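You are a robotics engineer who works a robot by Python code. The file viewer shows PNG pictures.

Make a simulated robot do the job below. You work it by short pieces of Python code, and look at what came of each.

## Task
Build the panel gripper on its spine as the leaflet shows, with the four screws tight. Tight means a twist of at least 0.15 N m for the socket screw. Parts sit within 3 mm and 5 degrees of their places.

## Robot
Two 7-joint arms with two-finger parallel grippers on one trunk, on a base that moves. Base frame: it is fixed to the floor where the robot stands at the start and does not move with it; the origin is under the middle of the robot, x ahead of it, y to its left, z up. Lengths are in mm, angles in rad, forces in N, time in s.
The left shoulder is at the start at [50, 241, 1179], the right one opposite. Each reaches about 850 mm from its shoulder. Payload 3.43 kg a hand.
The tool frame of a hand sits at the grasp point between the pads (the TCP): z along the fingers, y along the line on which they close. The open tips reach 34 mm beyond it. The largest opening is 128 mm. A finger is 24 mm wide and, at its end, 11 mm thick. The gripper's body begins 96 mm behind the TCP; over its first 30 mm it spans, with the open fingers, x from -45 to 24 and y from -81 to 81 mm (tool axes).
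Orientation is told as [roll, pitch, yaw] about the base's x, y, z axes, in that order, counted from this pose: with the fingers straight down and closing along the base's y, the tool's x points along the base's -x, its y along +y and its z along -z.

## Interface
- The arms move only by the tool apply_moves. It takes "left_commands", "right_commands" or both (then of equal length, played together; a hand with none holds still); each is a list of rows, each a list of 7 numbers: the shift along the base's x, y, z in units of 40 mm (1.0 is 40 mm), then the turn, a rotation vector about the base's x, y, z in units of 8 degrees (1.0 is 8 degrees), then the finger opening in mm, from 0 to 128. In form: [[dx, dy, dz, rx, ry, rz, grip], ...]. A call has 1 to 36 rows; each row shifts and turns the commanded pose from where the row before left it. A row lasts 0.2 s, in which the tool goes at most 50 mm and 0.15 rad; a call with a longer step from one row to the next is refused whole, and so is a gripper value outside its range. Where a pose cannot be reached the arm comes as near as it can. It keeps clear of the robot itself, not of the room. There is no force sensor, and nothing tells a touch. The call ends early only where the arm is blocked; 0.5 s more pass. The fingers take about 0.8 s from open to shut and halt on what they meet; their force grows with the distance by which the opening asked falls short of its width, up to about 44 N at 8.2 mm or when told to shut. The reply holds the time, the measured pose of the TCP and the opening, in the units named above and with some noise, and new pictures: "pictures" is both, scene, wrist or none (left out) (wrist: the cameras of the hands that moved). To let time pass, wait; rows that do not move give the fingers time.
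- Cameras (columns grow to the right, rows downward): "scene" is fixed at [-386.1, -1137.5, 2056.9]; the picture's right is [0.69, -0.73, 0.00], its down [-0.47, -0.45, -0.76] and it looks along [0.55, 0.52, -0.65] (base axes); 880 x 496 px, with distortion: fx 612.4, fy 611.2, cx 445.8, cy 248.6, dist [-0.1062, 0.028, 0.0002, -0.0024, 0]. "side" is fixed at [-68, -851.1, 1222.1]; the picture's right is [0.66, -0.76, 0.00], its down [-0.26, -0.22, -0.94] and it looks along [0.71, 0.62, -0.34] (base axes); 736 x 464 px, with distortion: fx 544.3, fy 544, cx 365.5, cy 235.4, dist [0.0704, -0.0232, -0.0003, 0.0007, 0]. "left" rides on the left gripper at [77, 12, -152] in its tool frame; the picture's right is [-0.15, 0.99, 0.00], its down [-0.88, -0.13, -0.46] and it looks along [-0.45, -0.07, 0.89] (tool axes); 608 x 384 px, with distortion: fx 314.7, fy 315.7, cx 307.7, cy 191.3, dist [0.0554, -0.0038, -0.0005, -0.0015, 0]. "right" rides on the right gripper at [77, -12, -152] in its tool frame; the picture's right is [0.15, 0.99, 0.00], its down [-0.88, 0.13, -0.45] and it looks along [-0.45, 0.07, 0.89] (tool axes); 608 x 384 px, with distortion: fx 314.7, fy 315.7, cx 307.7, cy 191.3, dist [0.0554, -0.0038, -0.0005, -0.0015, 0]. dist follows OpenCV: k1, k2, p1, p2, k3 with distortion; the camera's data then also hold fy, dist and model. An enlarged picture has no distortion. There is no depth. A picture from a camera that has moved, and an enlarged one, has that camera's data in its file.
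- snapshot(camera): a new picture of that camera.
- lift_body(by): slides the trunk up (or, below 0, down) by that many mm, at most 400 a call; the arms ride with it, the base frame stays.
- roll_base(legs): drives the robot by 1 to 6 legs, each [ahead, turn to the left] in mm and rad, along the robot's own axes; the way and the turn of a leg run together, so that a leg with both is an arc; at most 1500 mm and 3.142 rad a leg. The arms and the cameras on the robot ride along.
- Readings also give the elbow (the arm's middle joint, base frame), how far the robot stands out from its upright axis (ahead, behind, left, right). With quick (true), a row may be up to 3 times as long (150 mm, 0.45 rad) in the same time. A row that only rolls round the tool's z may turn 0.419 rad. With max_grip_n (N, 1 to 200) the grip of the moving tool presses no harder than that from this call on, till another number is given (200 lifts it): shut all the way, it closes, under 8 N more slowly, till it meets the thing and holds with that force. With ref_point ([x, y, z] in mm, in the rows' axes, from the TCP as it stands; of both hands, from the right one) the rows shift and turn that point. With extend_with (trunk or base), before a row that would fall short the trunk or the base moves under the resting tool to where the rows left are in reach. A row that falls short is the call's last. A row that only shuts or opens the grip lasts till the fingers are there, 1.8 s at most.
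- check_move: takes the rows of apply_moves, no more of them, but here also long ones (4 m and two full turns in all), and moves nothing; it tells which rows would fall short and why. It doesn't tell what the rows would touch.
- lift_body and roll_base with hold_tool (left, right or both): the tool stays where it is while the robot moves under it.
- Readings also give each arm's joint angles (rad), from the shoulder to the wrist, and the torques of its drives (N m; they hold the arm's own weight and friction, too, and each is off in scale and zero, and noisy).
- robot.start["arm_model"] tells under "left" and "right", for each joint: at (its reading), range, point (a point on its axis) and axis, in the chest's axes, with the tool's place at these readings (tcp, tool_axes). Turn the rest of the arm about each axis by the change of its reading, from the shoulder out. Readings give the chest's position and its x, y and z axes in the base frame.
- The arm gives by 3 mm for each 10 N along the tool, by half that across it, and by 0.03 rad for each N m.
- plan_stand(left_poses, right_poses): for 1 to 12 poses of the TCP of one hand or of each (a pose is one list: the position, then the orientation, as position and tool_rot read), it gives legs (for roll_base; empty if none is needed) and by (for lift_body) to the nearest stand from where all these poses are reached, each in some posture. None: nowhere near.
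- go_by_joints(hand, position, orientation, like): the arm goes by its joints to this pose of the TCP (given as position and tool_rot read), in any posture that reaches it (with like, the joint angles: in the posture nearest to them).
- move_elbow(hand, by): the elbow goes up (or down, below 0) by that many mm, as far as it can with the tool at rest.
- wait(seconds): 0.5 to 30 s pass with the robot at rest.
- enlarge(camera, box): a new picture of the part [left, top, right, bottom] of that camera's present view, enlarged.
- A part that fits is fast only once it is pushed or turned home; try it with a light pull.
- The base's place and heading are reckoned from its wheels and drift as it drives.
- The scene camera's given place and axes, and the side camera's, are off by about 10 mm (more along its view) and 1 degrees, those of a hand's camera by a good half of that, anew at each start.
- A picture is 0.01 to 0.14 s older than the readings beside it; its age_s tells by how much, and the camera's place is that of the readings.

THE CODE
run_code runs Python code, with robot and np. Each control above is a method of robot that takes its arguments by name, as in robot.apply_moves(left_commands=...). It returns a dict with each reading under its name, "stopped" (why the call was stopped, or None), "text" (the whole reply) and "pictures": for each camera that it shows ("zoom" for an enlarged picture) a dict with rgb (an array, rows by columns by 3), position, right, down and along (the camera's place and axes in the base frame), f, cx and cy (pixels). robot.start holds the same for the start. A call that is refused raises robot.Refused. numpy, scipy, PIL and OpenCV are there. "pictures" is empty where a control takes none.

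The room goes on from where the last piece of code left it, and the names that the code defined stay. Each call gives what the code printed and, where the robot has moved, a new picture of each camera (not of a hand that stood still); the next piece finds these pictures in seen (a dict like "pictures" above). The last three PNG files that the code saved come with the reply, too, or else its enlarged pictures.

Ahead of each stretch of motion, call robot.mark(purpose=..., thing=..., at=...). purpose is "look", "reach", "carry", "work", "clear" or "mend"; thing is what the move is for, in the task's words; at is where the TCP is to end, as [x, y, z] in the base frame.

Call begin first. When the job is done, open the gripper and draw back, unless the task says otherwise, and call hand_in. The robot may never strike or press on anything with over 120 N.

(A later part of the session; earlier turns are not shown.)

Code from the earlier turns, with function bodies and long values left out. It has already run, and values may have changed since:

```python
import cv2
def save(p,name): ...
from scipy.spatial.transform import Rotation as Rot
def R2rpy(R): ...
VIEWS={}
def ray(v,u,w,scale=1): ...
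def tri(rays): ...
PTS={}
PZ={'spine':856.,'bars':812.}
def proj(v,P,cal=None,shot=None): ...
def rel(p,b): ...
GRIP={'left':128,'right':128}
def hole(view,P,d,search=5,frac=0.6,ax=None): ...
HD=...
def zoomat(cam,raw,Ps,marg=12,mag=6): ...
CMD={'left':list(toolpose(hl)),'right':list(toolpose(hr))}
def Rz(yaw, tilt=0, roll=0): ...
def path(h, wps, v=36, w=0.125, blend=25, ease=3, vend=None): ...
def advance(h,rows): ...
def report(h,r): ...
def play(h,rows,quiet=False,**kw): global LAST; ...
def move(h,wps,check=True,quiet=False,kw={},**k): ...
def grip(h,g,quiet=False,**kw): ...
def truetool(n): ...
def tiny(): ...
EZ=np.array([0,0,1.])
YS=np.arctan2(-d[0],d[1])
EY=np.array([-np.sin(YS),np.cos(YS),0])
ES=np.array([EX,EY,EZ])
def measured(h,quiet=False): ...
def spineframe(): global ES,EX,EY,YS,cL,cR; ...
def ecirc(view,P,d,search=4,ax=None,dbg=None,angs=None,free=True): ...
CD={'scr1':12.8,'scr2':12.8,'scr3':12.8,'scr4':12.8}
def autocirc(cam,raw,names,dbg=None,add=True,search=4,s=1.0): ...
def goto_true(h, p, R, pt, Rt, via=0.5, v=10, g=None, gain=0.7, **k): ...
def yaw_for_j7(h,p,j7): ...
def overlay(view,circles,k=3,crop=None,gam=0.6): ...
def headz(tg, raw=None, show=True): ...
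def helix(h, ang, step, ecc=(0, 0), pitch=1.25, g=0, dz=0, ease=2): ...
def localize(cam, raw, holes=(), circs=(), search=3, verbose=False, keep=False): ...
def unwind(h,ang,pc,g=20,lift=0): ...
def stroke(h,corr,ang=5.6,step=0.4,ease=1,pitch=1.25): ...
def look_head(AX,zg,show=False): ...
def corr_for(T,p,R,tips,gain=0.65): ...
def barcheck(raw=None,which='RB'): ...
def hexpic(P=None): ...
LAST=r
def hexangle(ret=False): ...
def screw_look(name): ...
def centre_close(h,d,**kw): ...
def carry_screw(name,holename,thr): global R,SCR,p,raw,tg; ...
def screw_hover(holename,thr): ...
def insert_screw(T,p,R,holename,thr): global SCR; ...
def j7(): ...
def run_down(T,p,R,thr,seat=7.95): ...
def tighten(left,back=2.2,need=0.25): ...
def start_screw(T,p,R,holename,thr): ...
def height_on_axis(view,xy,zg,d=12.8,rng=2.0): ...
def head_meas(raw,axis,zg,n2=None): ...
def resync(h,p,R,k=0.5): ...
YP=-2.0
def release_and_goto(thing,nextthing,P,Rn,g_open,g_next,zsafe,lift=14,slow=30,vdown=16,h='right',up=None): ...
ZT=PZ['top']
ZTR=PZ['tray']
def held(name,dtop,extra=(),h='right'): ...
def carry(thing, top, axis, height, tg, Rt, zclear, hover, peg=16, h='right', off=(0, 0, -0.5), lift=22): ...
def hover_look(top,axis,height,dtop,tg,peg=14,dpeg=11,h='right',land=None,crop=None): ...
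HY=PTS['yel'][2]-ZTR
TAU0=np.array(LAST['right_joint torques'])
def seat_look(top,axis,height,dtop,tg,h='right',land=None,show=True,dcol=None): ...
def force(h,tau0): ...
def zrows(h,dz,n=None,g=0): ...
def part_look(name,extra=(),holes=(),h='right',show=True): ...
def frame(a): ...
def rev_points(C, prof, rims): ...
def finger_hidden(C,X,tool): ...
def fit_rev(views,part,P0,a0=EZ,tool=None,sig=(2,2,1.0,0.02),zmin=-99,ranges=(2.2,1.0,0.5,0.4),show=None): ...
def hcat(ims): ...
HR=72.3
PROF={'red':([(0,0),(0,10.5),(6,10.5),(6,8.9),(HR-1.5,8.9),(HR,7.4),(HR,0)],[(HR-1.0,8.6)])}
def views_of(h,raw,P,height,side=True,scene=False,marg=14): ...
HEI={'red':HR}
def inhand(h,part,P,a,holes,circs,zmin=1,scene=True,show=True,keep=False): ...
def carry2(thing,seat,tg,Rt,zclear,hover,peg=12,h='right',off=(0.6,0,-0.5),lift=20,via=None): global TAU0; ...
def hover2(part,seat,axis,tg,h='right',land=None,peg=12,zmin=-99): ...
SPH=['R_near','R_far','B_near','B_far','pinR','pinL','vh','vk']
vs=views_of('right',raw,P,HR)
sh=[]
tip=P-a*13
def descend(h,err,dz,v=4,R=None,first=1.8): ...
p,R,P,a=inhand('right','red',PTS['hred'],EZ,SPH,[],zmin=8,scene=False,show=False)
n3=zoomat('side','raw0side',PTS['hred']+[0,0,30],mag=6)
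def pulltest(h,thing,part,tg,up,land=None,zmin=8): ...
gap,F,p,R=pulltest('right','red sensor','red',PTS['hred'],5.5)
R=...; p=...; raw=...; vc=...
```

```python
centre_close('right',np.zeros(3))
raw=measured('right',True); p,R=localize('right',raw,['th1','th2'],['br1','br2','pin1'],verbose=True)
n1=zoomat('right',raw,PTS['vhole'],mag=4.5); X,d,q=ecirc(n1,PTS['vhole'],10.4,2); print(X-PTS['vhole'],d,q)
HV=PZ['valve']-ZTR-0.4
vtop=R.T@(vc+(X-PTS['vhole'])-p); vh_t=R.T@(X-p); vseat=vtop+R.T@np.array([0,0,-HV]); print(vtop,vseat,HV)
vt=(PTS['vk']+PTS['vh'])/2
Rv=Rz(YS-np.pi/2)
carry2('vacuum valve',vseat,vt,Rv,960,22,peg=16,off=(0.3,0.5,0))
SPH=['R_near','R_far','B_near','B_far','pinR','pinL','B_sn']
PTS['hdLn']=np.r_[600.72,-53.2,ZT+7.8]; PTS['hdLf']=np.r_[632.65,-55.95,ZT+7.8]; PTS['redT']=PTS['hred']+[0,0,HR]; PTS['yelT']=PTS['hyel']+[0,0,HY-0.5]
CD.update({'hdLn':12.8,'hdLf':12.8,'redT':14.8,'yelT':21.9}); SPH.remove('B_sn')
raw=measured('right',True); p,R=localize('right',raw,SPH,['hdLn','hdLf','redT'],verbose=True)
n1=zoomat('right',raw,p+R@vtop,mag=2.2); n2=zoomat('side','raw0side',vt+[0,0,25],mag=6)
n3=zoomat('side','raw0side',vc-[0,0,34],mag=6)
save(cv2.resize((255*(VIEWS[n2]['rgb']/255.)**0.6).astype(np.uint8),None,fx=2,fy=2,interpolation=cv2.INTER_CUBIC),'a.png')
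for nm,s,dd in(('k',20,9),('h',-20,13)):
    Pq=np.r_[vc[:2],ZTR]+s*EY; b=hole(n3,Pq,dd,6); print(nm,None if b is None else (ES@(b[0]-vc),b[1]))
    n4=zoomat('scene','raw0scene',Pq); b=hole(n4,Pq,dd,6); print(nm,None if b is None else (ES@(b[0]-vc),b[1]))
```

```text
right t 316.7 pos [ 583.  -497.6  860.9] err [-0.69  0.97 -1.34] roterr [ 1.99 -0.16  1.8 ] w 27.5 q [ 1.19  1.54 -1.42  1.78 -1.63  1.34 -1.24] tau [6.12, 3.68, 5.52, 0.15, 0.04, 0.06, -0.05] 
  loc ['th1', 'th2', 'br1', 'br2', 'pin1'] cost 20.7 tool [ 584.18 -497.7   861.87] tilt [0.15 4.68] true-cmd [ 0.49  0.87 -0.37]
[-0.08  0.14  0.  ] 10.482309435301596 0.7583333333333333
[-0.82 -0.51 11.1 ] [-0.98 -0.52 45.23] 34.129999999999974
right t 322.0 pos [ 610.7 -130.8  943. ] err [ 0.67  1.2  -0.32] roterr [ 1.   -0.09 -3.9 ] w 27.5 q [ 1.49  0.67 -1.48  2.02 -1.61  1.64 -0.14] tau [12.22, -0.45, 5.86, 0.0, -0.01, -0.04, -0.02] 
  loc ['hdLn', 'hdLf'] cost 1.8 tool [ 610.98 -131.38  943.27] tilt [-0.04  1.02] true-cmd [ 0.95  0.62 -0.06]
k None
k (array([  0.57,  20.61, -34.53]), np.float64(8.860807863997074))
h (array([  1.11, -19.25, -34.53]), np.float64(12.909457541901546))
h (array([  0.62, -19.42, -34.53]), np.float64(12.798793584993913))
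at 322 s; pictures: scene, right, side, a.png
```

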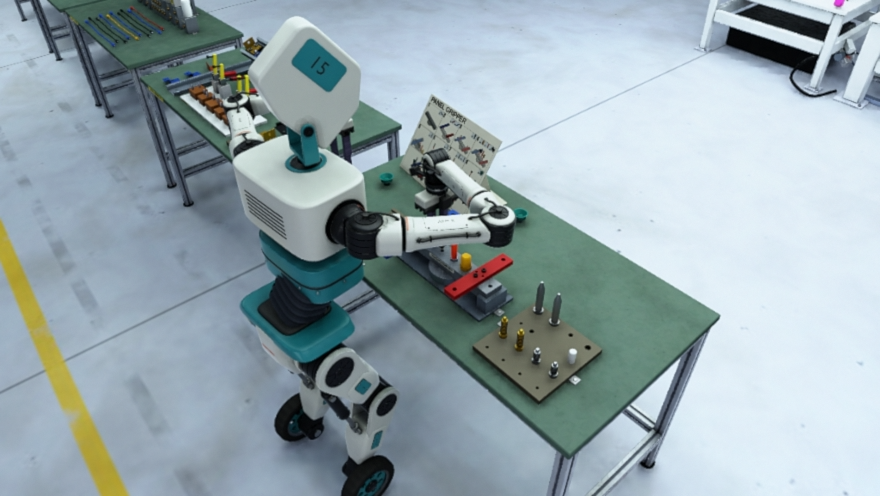

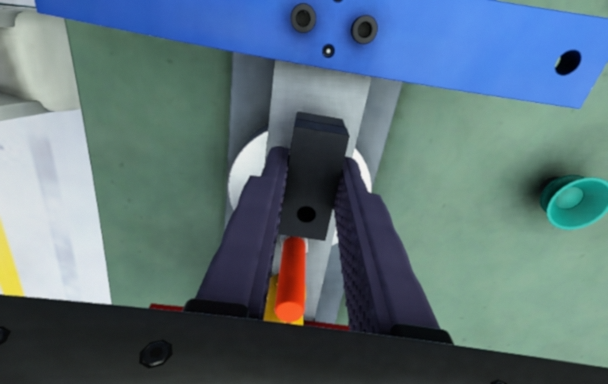

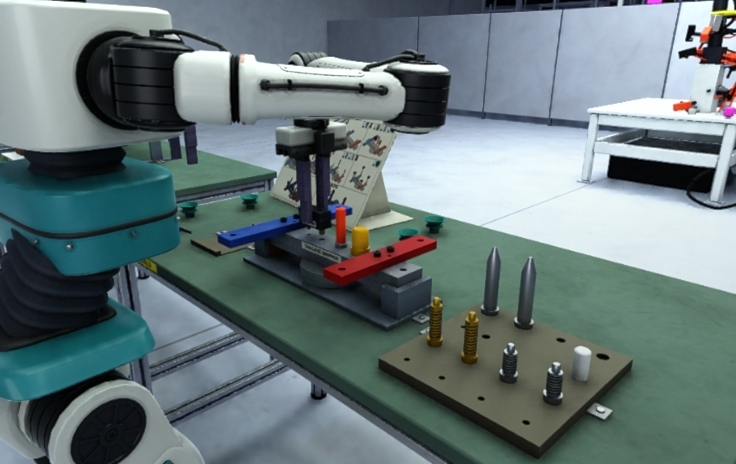

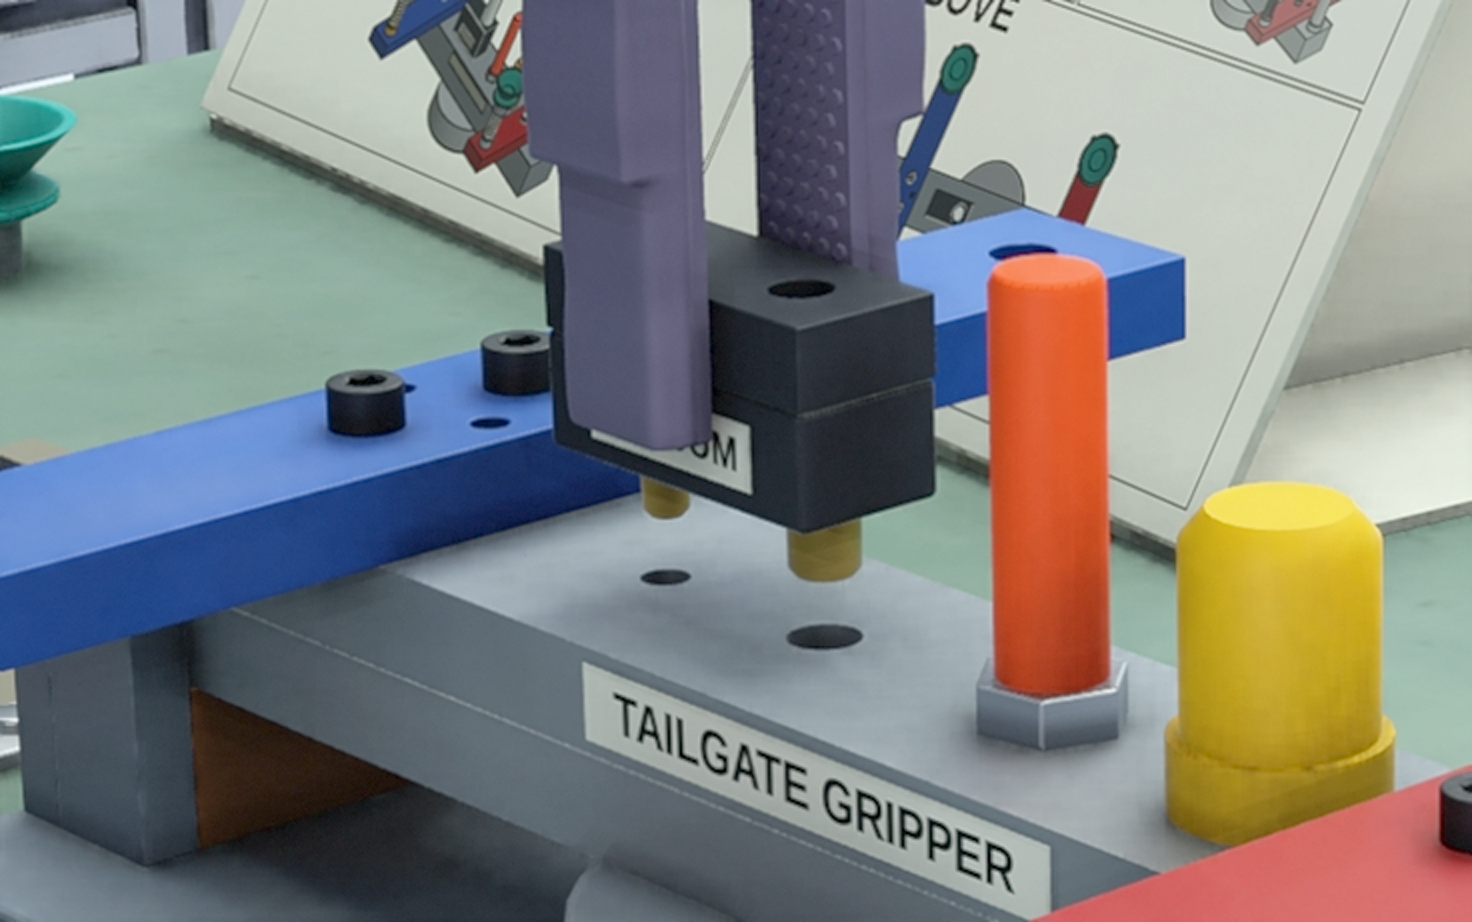

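```python
def tri_hole(h,raw,P,d):
    n1=zoomat(h,raw,P,mag=4.5); X,d1,q=ecirc(n1,P,d+0.2,2.5); n2=zoomat('side','raw0side',P,mag=6); b=hole(n2,P,d,4,0.55)
    if b is None: print('  no side'); return X
    T,e=tri([ray(n1,*proj(n1,X)),ray(n2,*proj(n2,b[0]))]); print('  tri',e,'d %.2f %.2f q %.2f'%(d1,b[1],q)); return T
T=tri_hole('right',raw,p+R@vh_t,10.2); print('in tool',R.T@(T-p),vh_t)
e=T+16*EY-[0,0,HV]-vt; print('seat rel',ES@e,'yaw err',1000*(R2rpy(R)[2]-(YS-np.pi/2)))
if np.linalg.norm(e[:2])<2:
    descend('right',e,-e[2]-5.5); print('F',force('right',TAU0))
    raw=measured('right',True); p,R=localize('right',raw,SPH,['hdLn','hdLf'],verbose=True)
    T=tri_hole('right',raw,p+R@vh_t,10.2); print('seat rel',ES@(T+16*EY-[0,0,HV]-vt))
    n2=zoomat('side','raw0side',vt+[0,0,25],mag=6); save((255*(VIEWS[n2]['rgb']/255.)**0.6).astype(np.uint8),'a.png')
```

```text
tri [0.19, 0.19] d 10.48 10.26 q 0.78
in tool [-16.75  -0.28  10.88] [-16.75  -0.47  11.01]
seat rel [ 0.82  0.41 22.15] yaw err -3.1808234548695857
right t 324.1 pos [ 609.3 -130.2  919.4] err [-0.15  2.03  3.73] roterr [ 1.   -0.09 -3.9 ] w 27.5 q [ 1.45  0.68 -1.5   2.02 -1.66  1.6  -0.15] tau [6.79, -0.36, 2.06, -0.53, -0.43, -0.59, -0.1] 
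F [  2.12   1.91 -15.9 ]
  loc ['hdLn', 'hdLf'] cost 4.2 tool [ 610.24 -131.59  920.25] tilt [0.4 1.8] true-cmd [0.79 0.65 4.58]
  tri [0.25, 0.25] d 10.55 10.31 q 0.66
seat rel [ 0.16  0.38 -0.41]
at 324 s; pictures: scene, right, side, a.png
```

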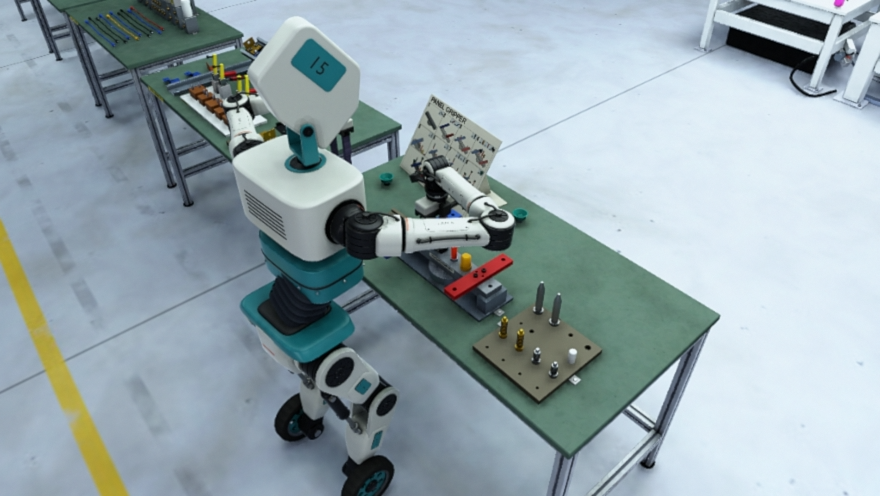

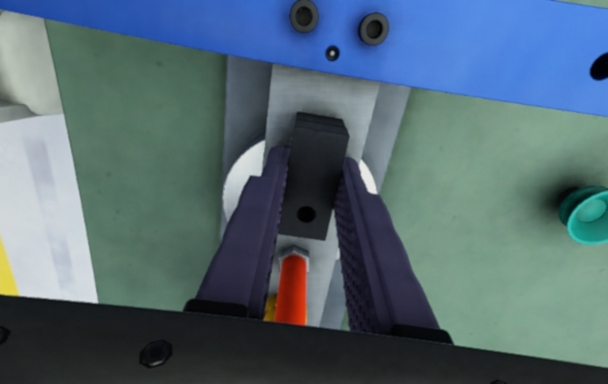

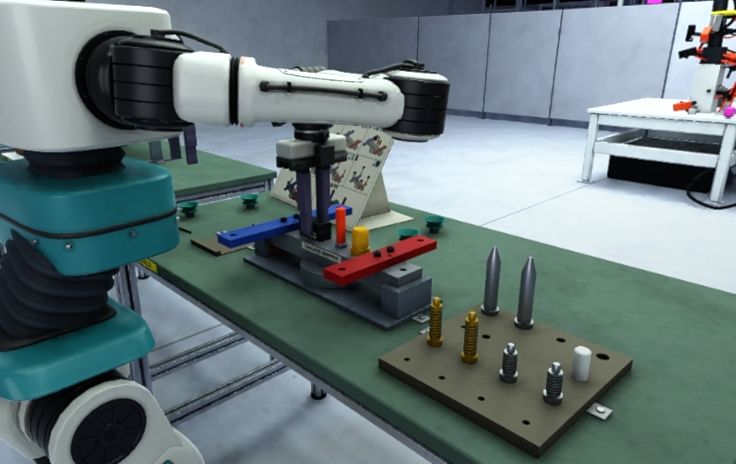

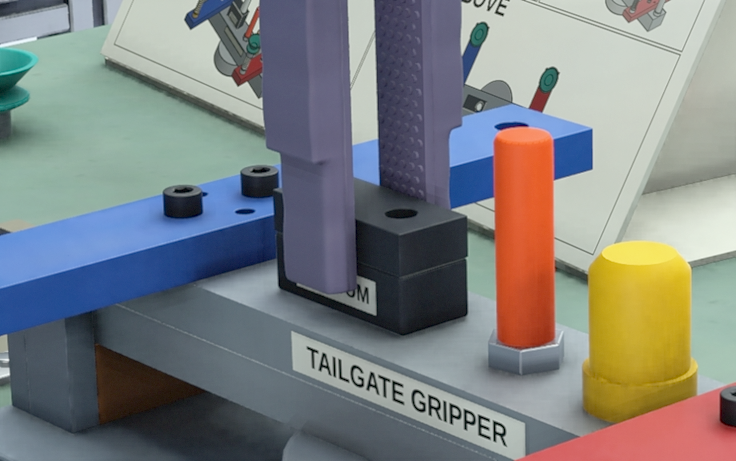

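```python
robot.mark(purpose='work',thing='vacuum valve',at=[float(x) for x in p])
z0=T[2]; zrows('right',6.3); F=force('right',TAU0)
raw=measured('right',True); p,R=localize('right',raw,SPH,['hdLn','hdLf'],verbose=True)
T=tri_hole('right',raw,p+R@vh_t,10.2); print('pull F',F,'rise',T[2]-z0)
PTS['VH']=T.copy(); HD['VH']=10.3
ZTR=816.7
HW=39.2
PROF['wht']=([(-12,0),(-12,3.6),(-10.7,4.8),(0,4.8),(0,10),(HW-1.8,10),(HW,8.2),(HW,0)],[(HW,8.2),(-12,3.6)]); HEI['wht']=HW
if F[2]>2 and T[2]-z0<0.4:
    c,Rc=CMD['right']; CMD['right']=[c+[0.4,0.5,0.0],Rc]
    S0=np.r_[PTS['wht'][:2],ZTR]
    release_and_goto('vacuum valve','white silencer',S0+[0,0,8+34],Rz(YP),42,34,1002,lift=26,slow=40,vdown=18)
    for k in('th1','th2','th3','th4','thY'): PTS[k][2]=ZTR
    PTS['thR']=np.r_[PTS['red'][:2],ZTR]; HD['thR']=13; PTS['thV']=np.r_[vc[:2],ZTR]-20*EY; HD['thV']=12.9
    p,R,P,a=inhand('right','wht',S0,EZ,['th3','th4','thY','thR'],['sv1','sv2'],zmin=0.5)
    print(P-S0)
```

```text
loc ['hdLn', 'hdLf'] cost 4.2 tool [ 610.25 -131.59  920.25] tilt [0.26 1.88] true-cmd [ 0.8   0.64 -1.72]
  tri [0.24, 0.24] d 10.56 10.19 q 0.65
pull F [-0.22 -0.8   0.63] rise -0.013668645194002238
at 325 s; pictures: scene, side, 847_zoom.png, 848_zoom.png, 849_zoom.png
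```

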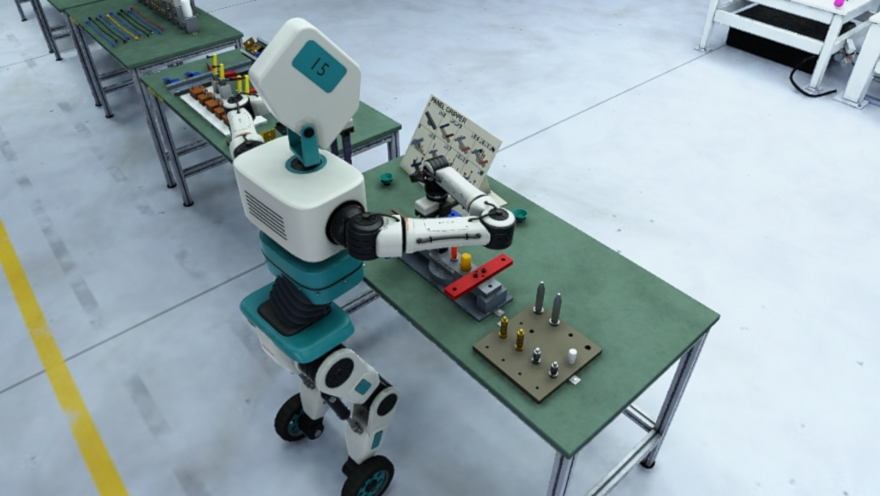

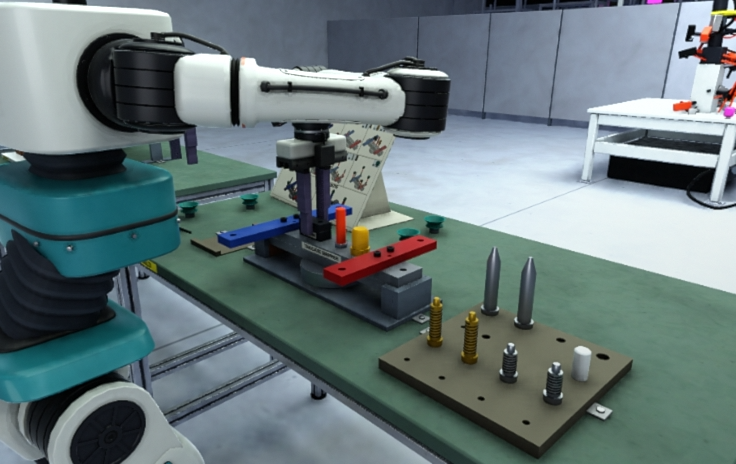

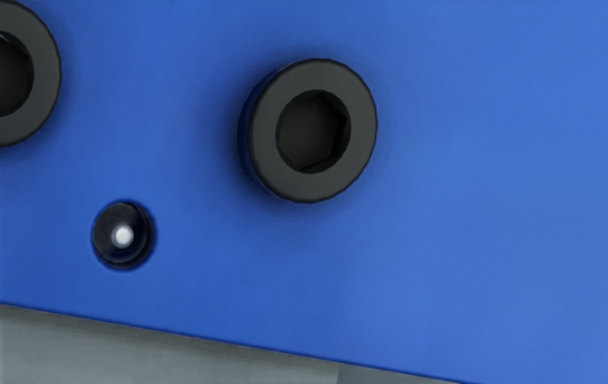

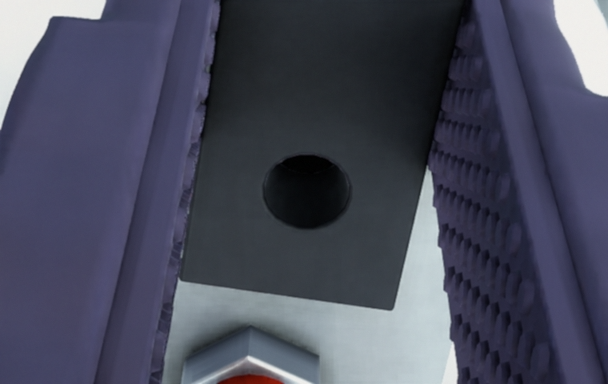

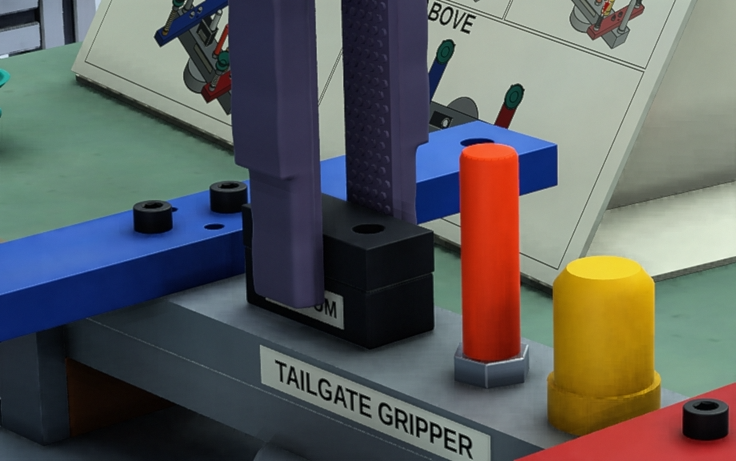

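```python
zrows('right',1.6); F=force('right',TAU0)
raw=measured('right',True); p,R=localize('right',raw,SPH,['hdLn','hdLf'],verbose=True)
T=tri_hole('right',raw,p+R@vh_t,10.2); print('pull F',F,'rise',T[2]-z0); tiny()
if F[2]>2.5 and T[2]-z0<0.4:
    c,Rc=CMD['right']; CMD['right']=[c+[0.4,0.5,-0.5],Rc]
    S0=np.r_[PTS['wht'][:2],ZTR]
    release_and_goto('vacuum valve','white silencer',S0+[0,0,8+34],Rz(YP),42,34,1002,lift=26,slow=40,vdown=18)
    for k in('th1','th2','th3','th4','thY'): PTS[k][2]=ZTR
    PTS['thR']=np.r_[PTS['red'][:2],ZTR]; HD['thR']=13; PTS['thV']=np.r_[vc[:2],ZTR]-20*EY; HD['thV']=12.9
    p,R,P,a=inhand('right','wht',S0,EZ,['th3','th4','thY','thR'],['sv1','sv2'],zmin=0.5)
    print(P-S0)
```

```text
loc ['hdLn', 'hdLf'] cost 4.2 tool [ 610.25 -131.6   920.26] tilt [0.18 1.89] true-cmd [ 0.8   0.64 -3.31]
  tri [0.24, 0.24] d 10.57 10.12 q 0.65
pull F [-0.96 -1.28  5.49] rise -0.018256072046142435
right t 332.1 pos [ 569.  -657.4  858.8] err [-0.86  0.77  0.1 ] roterr [ 1.48 -3.98  1.  ] w 34.1 q [ 1.18  1.54 -1.43  1.24 -1.49  1.32 -1.46] tau [5.29, 4.72, 4.96, -1.09, 0.08, -0.01, -0.08] 
  loc ['th3', 'th4', 'thY', 'thR', 'sv1', 'sv2'] cost 12.7 tool [ 569.39 -657.97  858.87] tilt [2.37 4.54] true-cmd [-0.46  0.2   0.17]
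  fit wht [('right', 91, 0.07), ('side', 51, 0.06), ('scene', 58, 0.08)] sd [0.12 0.11 0.12 4.04 4.08]
  seat in tool [ 0.47  0.82 41.16] axis in tool [   -1.09    -2.79 -1000.  ] axis [-7.02 -3.  ]
[0.64 0.42 1.02]
at 332 s; pictures: scene, right, side, a.png
```

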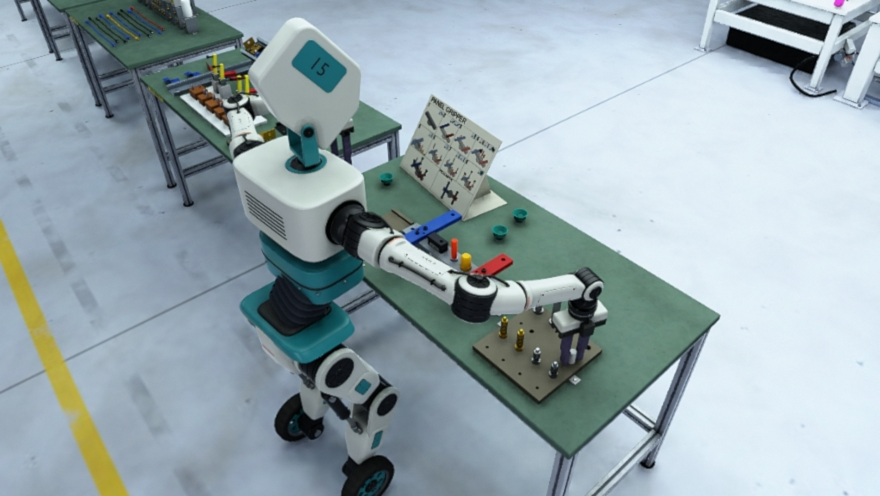

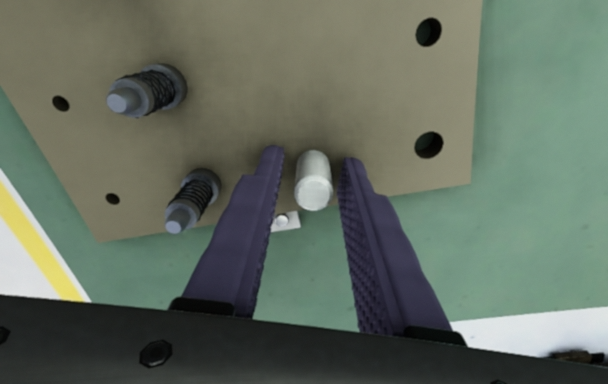

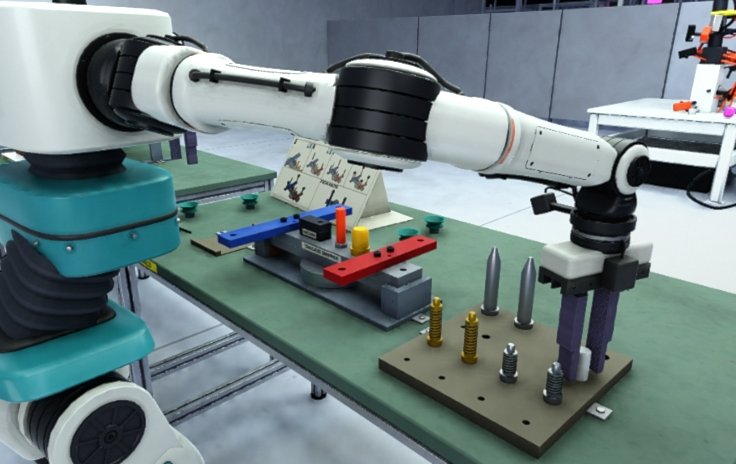

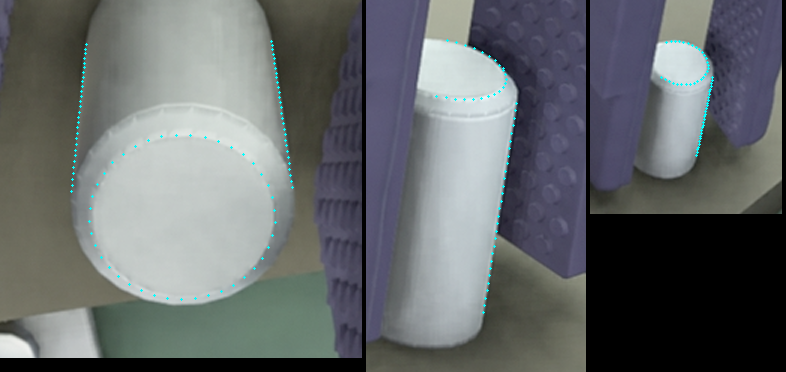

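```python
HW=40.1; PROF['wht']=([(-12,0),(-12,3.6),(-10.7,4.8),(0,4.8),(0,10),(HW-1.8,10),(HW,8.2),(HW,0)],[(HW,8.2)]); HEI['wht']=HW
d=P+a*15-p; d[2]=0; d*=0.65
centre_close('right',d)
p,R,P,a=inhand('right','wht',np.r_[P[:2],ZTR],EZ,['th3','th4','thY','thR'],['sv1','sv2'],zmin=0.5,show=False)
seat,axis=R.T@(P-p),R.T@EZ
carry2('white silencer',seat,PTS['VH'],Rz(YP),960,19,peg=14,off=(0.3,0.3,0))
SPH=['R_near','R_far','B_near','B_far','pinR','pinL']; SPC=['hdLn','hdLf','yelT']
def hover2(part,seat,axis,tg,h='right',land=None,circ=None,peg=12,zmin=-99,dh=12):
    p,R,P,a=inhand(h,part,lambda p,R:(p+R@seat,R@axis),None,SPH if land is None else land,SPC if circ is None else circ,zmin=zmin,scene=False)
    tip=P-a*peg; print('  seat rel',ES@(P-tg),'tip rel',ES@(tip-tg),'| expected seat in tool',seat)
    n3=zoomat('side','raw0side',P,mag=6); save(overlay(n3,[(tg,dh,(0,255,255)),(tip+a*1.4,dh-0.4,(0,255,0))],3,(420,420)),'b.png')
    return p,R,P,a,tip
p,R,P,a,tip=hover2('wht',seat,axis,PTS['VH'],dh=10.2)
```

```text
right t 332.9 pos [ 570.9 -658.3  859.3] err [ 0.39 -0.25  0.6 ] roterr [ 1.48 -3.98  1.  ] w 18.4 q [ 1.18  1.54 -1.43  1.23 -1.49  1.32 -1.46] tau [5.47, 5.2, 4.82, -0.59, 0.03, 0.11, -0.03] 
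  loc ['th3', 'th4', 'thY', 'thR', 'sv1', 'sv2'] cost 12.8 tool [ 570.24 -658.43  859.26] tilt [2.5  5.36] true-cmd [-0.27 -0.37  0.56]
  fit wht [('right', 34, 0.13), ('side', 43, 0.05), ('scene', 47, 0.09)] sd [0.28 0.14 0.15 4.18 7.31]
  seat in tool [ 0.19 -0.3  42.13] axis in tool [   1.98   -6.61 -999.98] axis [-9.68  0.69]
right t 338.7 pos [ 608.7 -148.4  969.1] err [ 0.24  0.22 -1.83] roterr [-0.91  0.42 -1.  ] w 18.4 q [ 1.54  0.73 -1.43  2.04 -1.54  1.68  0.17] tau [11.62, 0.28, 5.46, -0.91, 0.03, 0.04, -0.06] 
  loc ['R_far', 'B_near'] cost 2.1 tool [ 608.39 -148.9   970.34] tilt [-0.33 -0.54] true-cmd [-0.07 -0.28 -0.59]
  fit wht [('right', 34, 0.12), ('side', 44, 0.11)] sd [0.37 0.38 0.12 9.3  9.44]
  seat in tool [-0.41  0.16 41.98] axis in tool [  13.24  -10.08 -999.86] axis [-3.11 16.59]
  seat rel [-0.11 -1.35 18.56] tip rel [-0.06 -1.55  6.56] | expected seat in tool [ 0.19 -0.3  42.13]
at 339 s; pictures: scene, right, side, a.png, b.png
```

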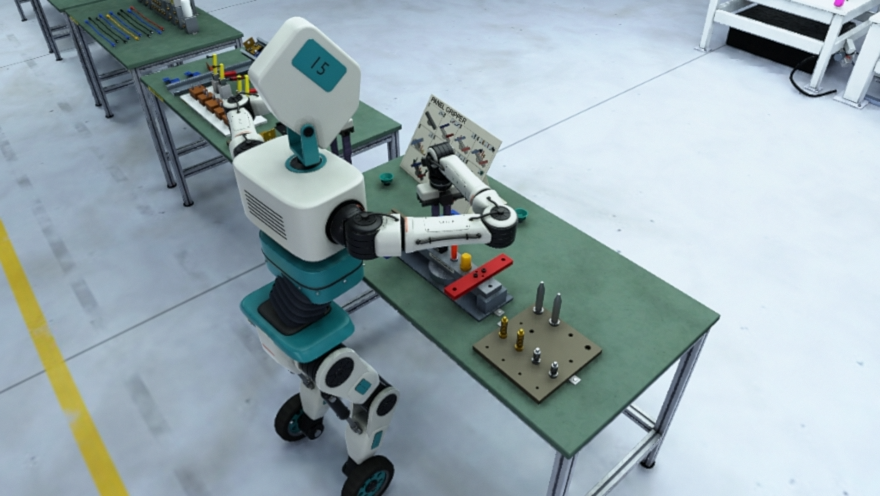

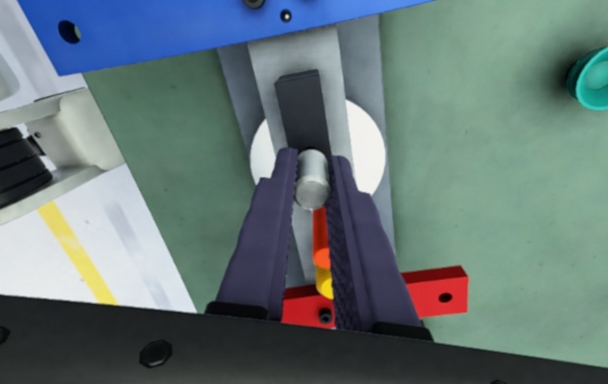

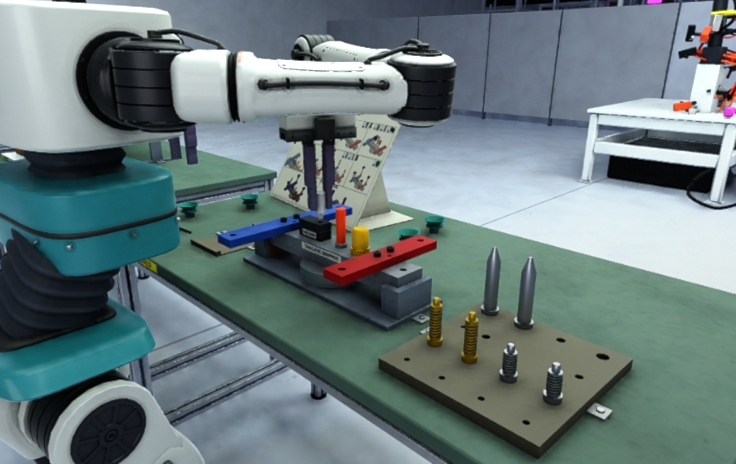

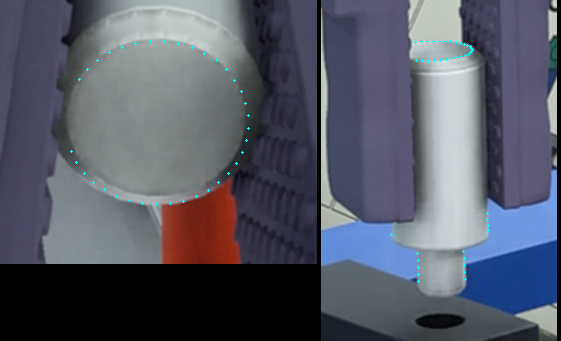

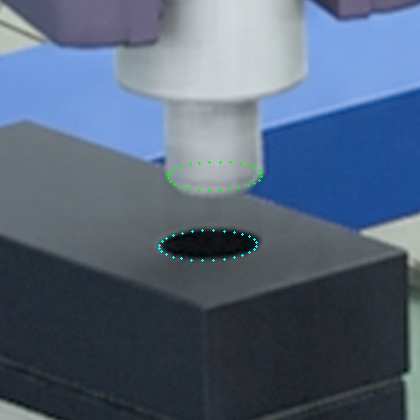

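```python
def inhand(h,part,P,a,holes,circs,zmin=1,scene=True,show=True,keep=False,sig=(1.0,1.0,1.0,0.005)):
    raw=measured(h,True); p,R=localize(h,raw,list(holes),list(circs),verbose=True,keep=keep); sh=[]
    if callable(P): P,a=P(p,R)
    vs=views_of(h,raw,P,HEI[part],scene=scene); P,a=fit_rev(vs,part,P,a,tool=(p,R,LAST[h+'_width']+(1.3 if GRIP[h]==0 else 0)),zmin=zmin,show=sh,sig=sig)
    print('  seat in tool',R.T@(P-p),'axis in tool',1000*R.T@a,'axis',1000*a[:2])
    if show: save(hcat(sh),'a.png')
    return p,R,P,a
VHn=np.r_[(vt-16*EY)[:2],PTS['VH'][2]]; print(ES@(PTS['VH']-VHn)); tgv=(VHn+PTS['VH'])/2
p,R,P,a,tip=hover2('wht',seat,axis,tgv,dh=10.2)
print('by hand only',ES@(p+R@(seat-12*axis)-tgv))
e=(tip+p+R@(seat-12*axis))/2-tgv
descend('right',e,-(P-tgv)[2]-5); print('F',force('right',TAU0))
p,R,P,a=inhand('right','wht',tgv,EZ,SPH,SPC,zmin=0.5,scene=False); print('seat rel',ES@(P-tgv))
```

```text
[0.16 0.38 0.  ]
  loc ['R_far', 'B_near'] cost 2.1 tool [ 608.38 -148.9   970.33] tilt [-0.36 -0.53] true-cmd [-0.08 -0.28 -0.6 ]
  fit wht [('right', 35, 0.14), ('side', 43, 0.07)] sd [0.16 0.17 0.11 4.01 3.95]
  seat in tool [-0.2   0.11 41.96] axis in tool [   7.09   -1.25 -999.97] axis [2.37 7.3 ]
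  seat rel [-0.02 -0.95 18.57] tip rel [-0.04 -1.04  6.58] | expected seat in tool [ 0.19 -0.3  42.13]
by hand only [-0.33 -0.5   6.4 ]
right t 340.5 pos [ 608.4 -147.6  952.4] err [-0.22  0.55  5.05] roterr [ 0.08 -2.23 -1.  ] w 18.4 q [ 1.5   0.73 -1.45  2.05 -1.59  1.66  0.17] tau [7.03, -0.91, 2.15, -0.56, -0.23, -0.39, -0.04] 
F [  1.24   1.82 -13.31]
  loc ['B_near'] cost 0.5 tool [ 608.18 -148.26  952.31] tilt [2.16 1.  ] true-cmd [-0.44 -0.11  4.95]
  fit wht [('right', 37, 0.17), ('side', 34, 0.15)] sd [0.17 0.21 0.13 4.48 4.07]
  seat in tool [-0.11 -0.07 42.19] axis in tool [    2.82    -0.83 -1000.  ] axis [-1.97  2.9 ]
seat rel [-0.29 -0.16  0.32]
at 341 s; pictures: scene, right, side, b.png, a.png
```

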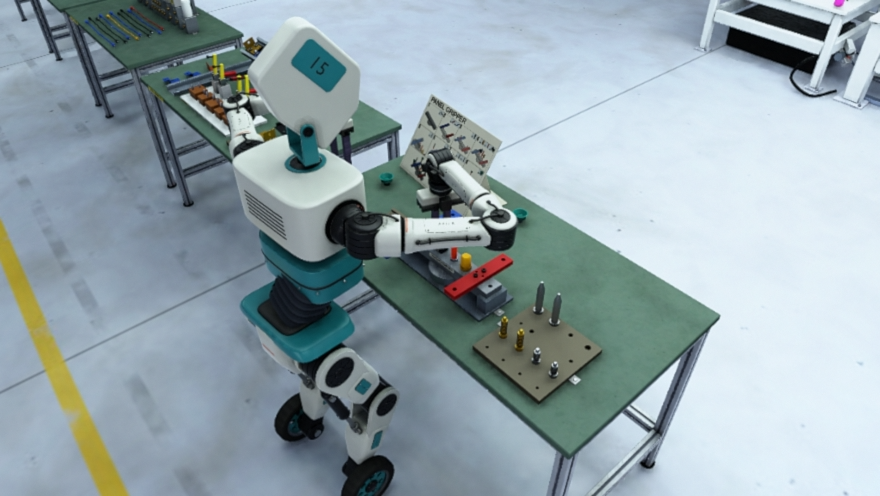

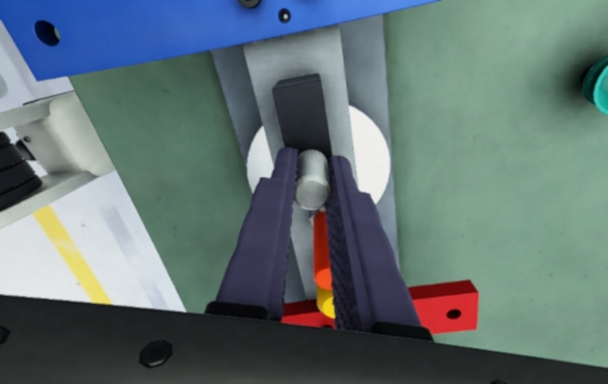

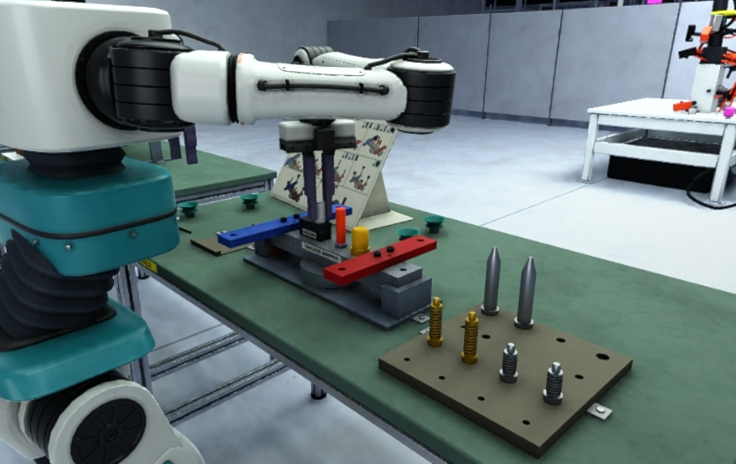

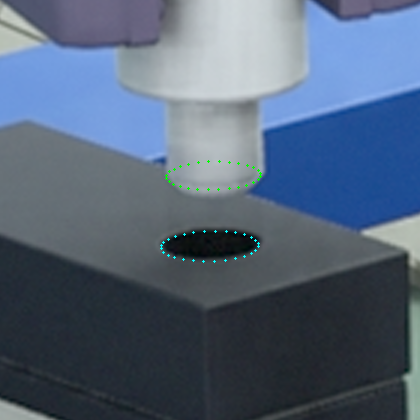

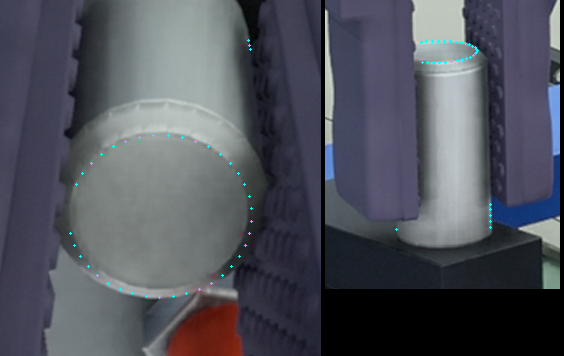

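```python
def pulltest(h,thing,part,tg,P0,p0,zmin=0.5,land=None,circ=None,extra=2.3,ref=0.0):
    up=max(p0[2]-CMD[h][0][2]-ref,3)+extra
    robot.mark(purpose='work',thing=thing,at=[float(x) for x in p0])
    zrows(h,up); F=force(h,TAU0)
    p,R,P,a=inhand(h,part,P0,EZ,SPH if land is None else land,SPC if circ is None else circ,zmin=zmin,scene=False,show=False); print('  pull F',F,'rise %.2f hand rise %.2f'%(P[2]-P0[2],p[2]-p0[2]))
    return (P[2]-P0[2]<0.5 and p[2]-p0[2]<0.9 and F[2]>2.2),p,R
ok,p,R=pulltest('right','white silencer','wht',tgv,P,p)
HP=112.2
PROF['pin']=([(-14,0),(-14,4.4),(-12.6,5.8),(0,5.8),(0,13.4),(6.6,13.4),(6.6,10.2),(87.8,10.2),(HP,3.0),(HP,0)],[(HP,3.0),(6.6,13.4),(0,13.4)]); HEI['pin']=HP
TH=['th1','th2','th3','th4','thY','thR','thV']
if ok:
    PTS['whtT']=P+[0,0,HW]; CD['whtT']=16.4
    S0=np.r_[PTS['pin1'][:2],ZTR]
    release_and_goto('white silencer','locating pin',S0+[0,0,25+34],Rz(YP),34,35,1002,lift=36,slow=88,vdown=20)
    p,R,P,a=inhand('right','pin',S0,EZ,TH,['br1','br2','sv1'],zmin=-0.5,sig=(2,2,1,0.01)); print(P-S0)
```

```text
loc ['R_far', 'B_near'] cost 1.6 tool [ 608.2  -148.42  952.25] tilt [-0.22  1.12] true-cmd [-0.42 -0.27 -2.36]
  fit wht [('right', 34, 0.15), ('side', 34, 0.09)] sd [0.18 0.21 0.11 4.5  4.14]
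  seat in tool [-0.04 -0.1  41.94] axis in tool [   3.2    -2.65 -999.99] axis [-1.34  2.9 ]
  pull F [-1.26 -0.42  5.31] rise 0.19 hand rise -0.06
right t 346.5 pos [ 652.3 -485.7  874.3] err [-2.8  -1.17 -1.4 ] roterr [-0.08  2.23  1.  ] w 34.1 q [ 1.31  1.33 -1.46  1.56 -1.63  1.43 -0.9 ] tau [8.71, 2.41, 5.69, -0.02, 0.1, -0.01, -0.07] 
  loc ['th1', 'th2', 'br1'] cost 9.3 tool [ 653.25 -486.57  875.63] tilt [0.67 2.32] true-cmd [-1.85 -2.04 -0.07]
  fit pin [('right', 268, 0.19), ('side', 191, 0.18), ('scene', 144, 0.12)] sd [0.06 0.06 0.07 1.07 0.82]
  seat in tool [ 2.42  0.84 58.88] axis in tool [  -5.3    -4.63 -999.98] axis [-7.99 -4.73]
[ 0.01 -0.07  0.06]
at 347 s; pictures: scene, right, side, a.png
```

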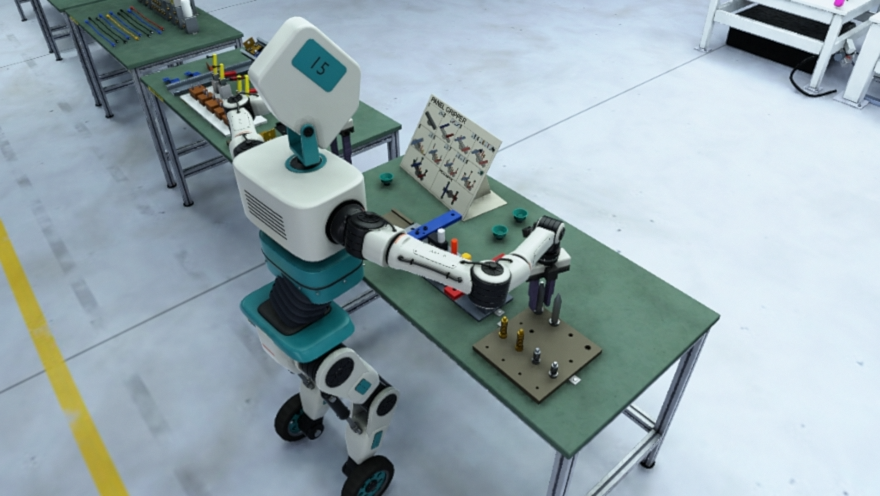

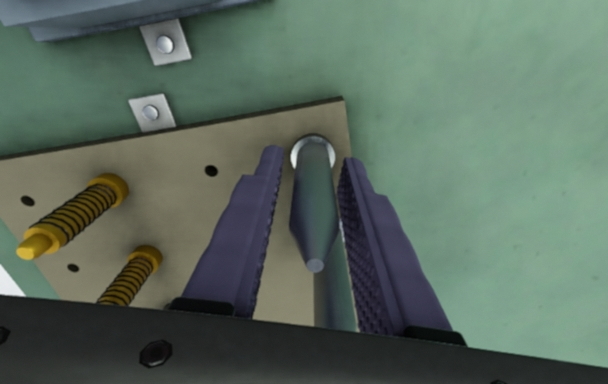

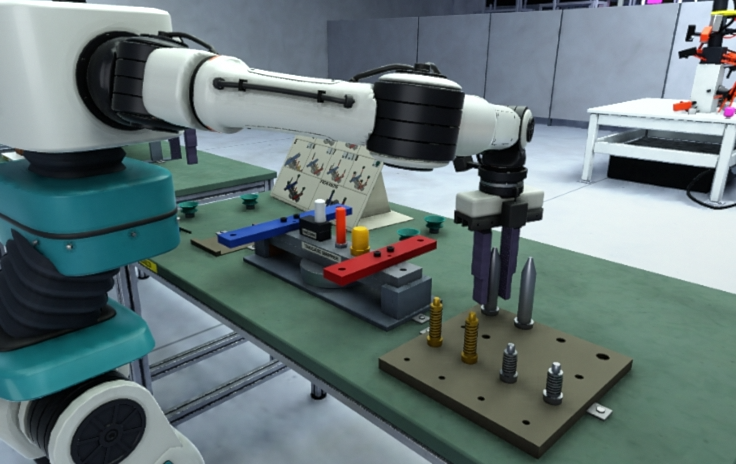

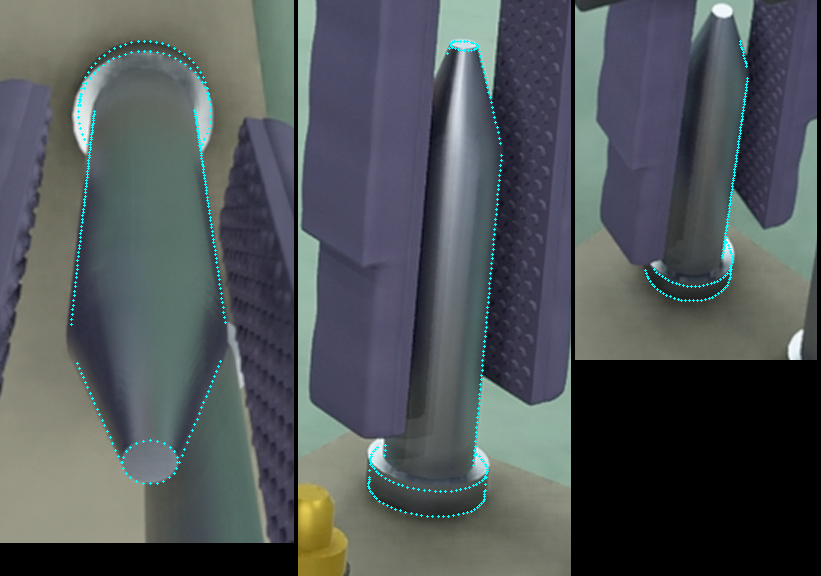

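```python
PROF['pin']=([(-14,0),(-14,4.4),(-12.6,5.8),(0,5.8),(0,13.9),(7,13.9),(7,10.4),(87.8,10.4),(HP,3.0),(HP,0)],[(HP,3.0),(7,13.9),(0,13.9)])
d=P+a*55-p; d[2]=0; d*=0.8
centre_close('right',d)
p,R,P,a=inhand('right','pin',P,a,TH,['br1','br2','sv1'],zmin=-0.5,show=False,sig=(1,1,1,0.008))
seat,axis=R.T@(P-p),R.T@a
carry2('locating pin',seat,PTS['pinL'],Rz(YP),960,20,peg=15,off=(0.2,0.2,0),lift=22)
p,R,P,a,tip=hover2('pin',seat,axis,PTS['pinL'],peg=14,land=['B_near','B_far'],circ=['hdLn','hdLf','whtT'])
```

```text
right t 347.4 pos [ 655.4 -484.3  875.2] err [-0.84 -1.13 -0.5 ] roterr [-0.91  0.42 -1.  ] w 20.3 q [ 1.31  1.32 -1.45  1.56 -1.63  1.43 -0.9 ] tau [9.07, 2.78, 6.0, 0.45, 0.04, -0.03, -0.01] 
  loc ['th1', 'th2', 'thV', 'br1'] cost 10.9 tool [ 655.39 -484.87  876.72] tilt [0.46 1.36] true-cmd [-0.86 -1.7   1.02]
  fit pin [('right', 179, 0.13), ('side', 192, 0.15), ('scene', 158, 0.1)] sd [0.07 0.05 0.08 0.95 0.86]
  seat in tool [ 0.42 -0.26 59.47] axis in tool [   -0.22    -1.97 -1000.  ] axis [-2.87 -0.43]
right t 353.4 pos [618.3 -12.5 955.5] err [-1.51 -0.85 -0.07] roterr [-0.91  0.42 -1.  ] w 20.3 q [ 1.55  0.28 -1.5   1.77 -1.58  1.64  0.34] tau [13.61, -0.87, 6.71, 0.14, 0.05, 0.01, 0.03] 
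  loc ['B_near', 'B_far'] cost 4.6 tool [619.14 -12.57 956.38] tilt [-0.61  0.82] true-cmd [-0.67 -0.93  0.81]
  fit pin [('right', 174, 0.11), ('side', 197, 0.15)] sd [0.07 0.09 0.07 1.29 0.85]
  seat in tool [ 0.35 -0.12 58.86] axis in tool [   4.83   -2.39 -999.99] axis [0.05 4.38]
  seat rel [-0.68 -1.25 21.42] tip rel [-0.68 -1.31  7.42] | expected seat in tool [ 0.42 -0.26 59.47]
at 353 s; pictures: scene, right, side, a.png, b.png
```

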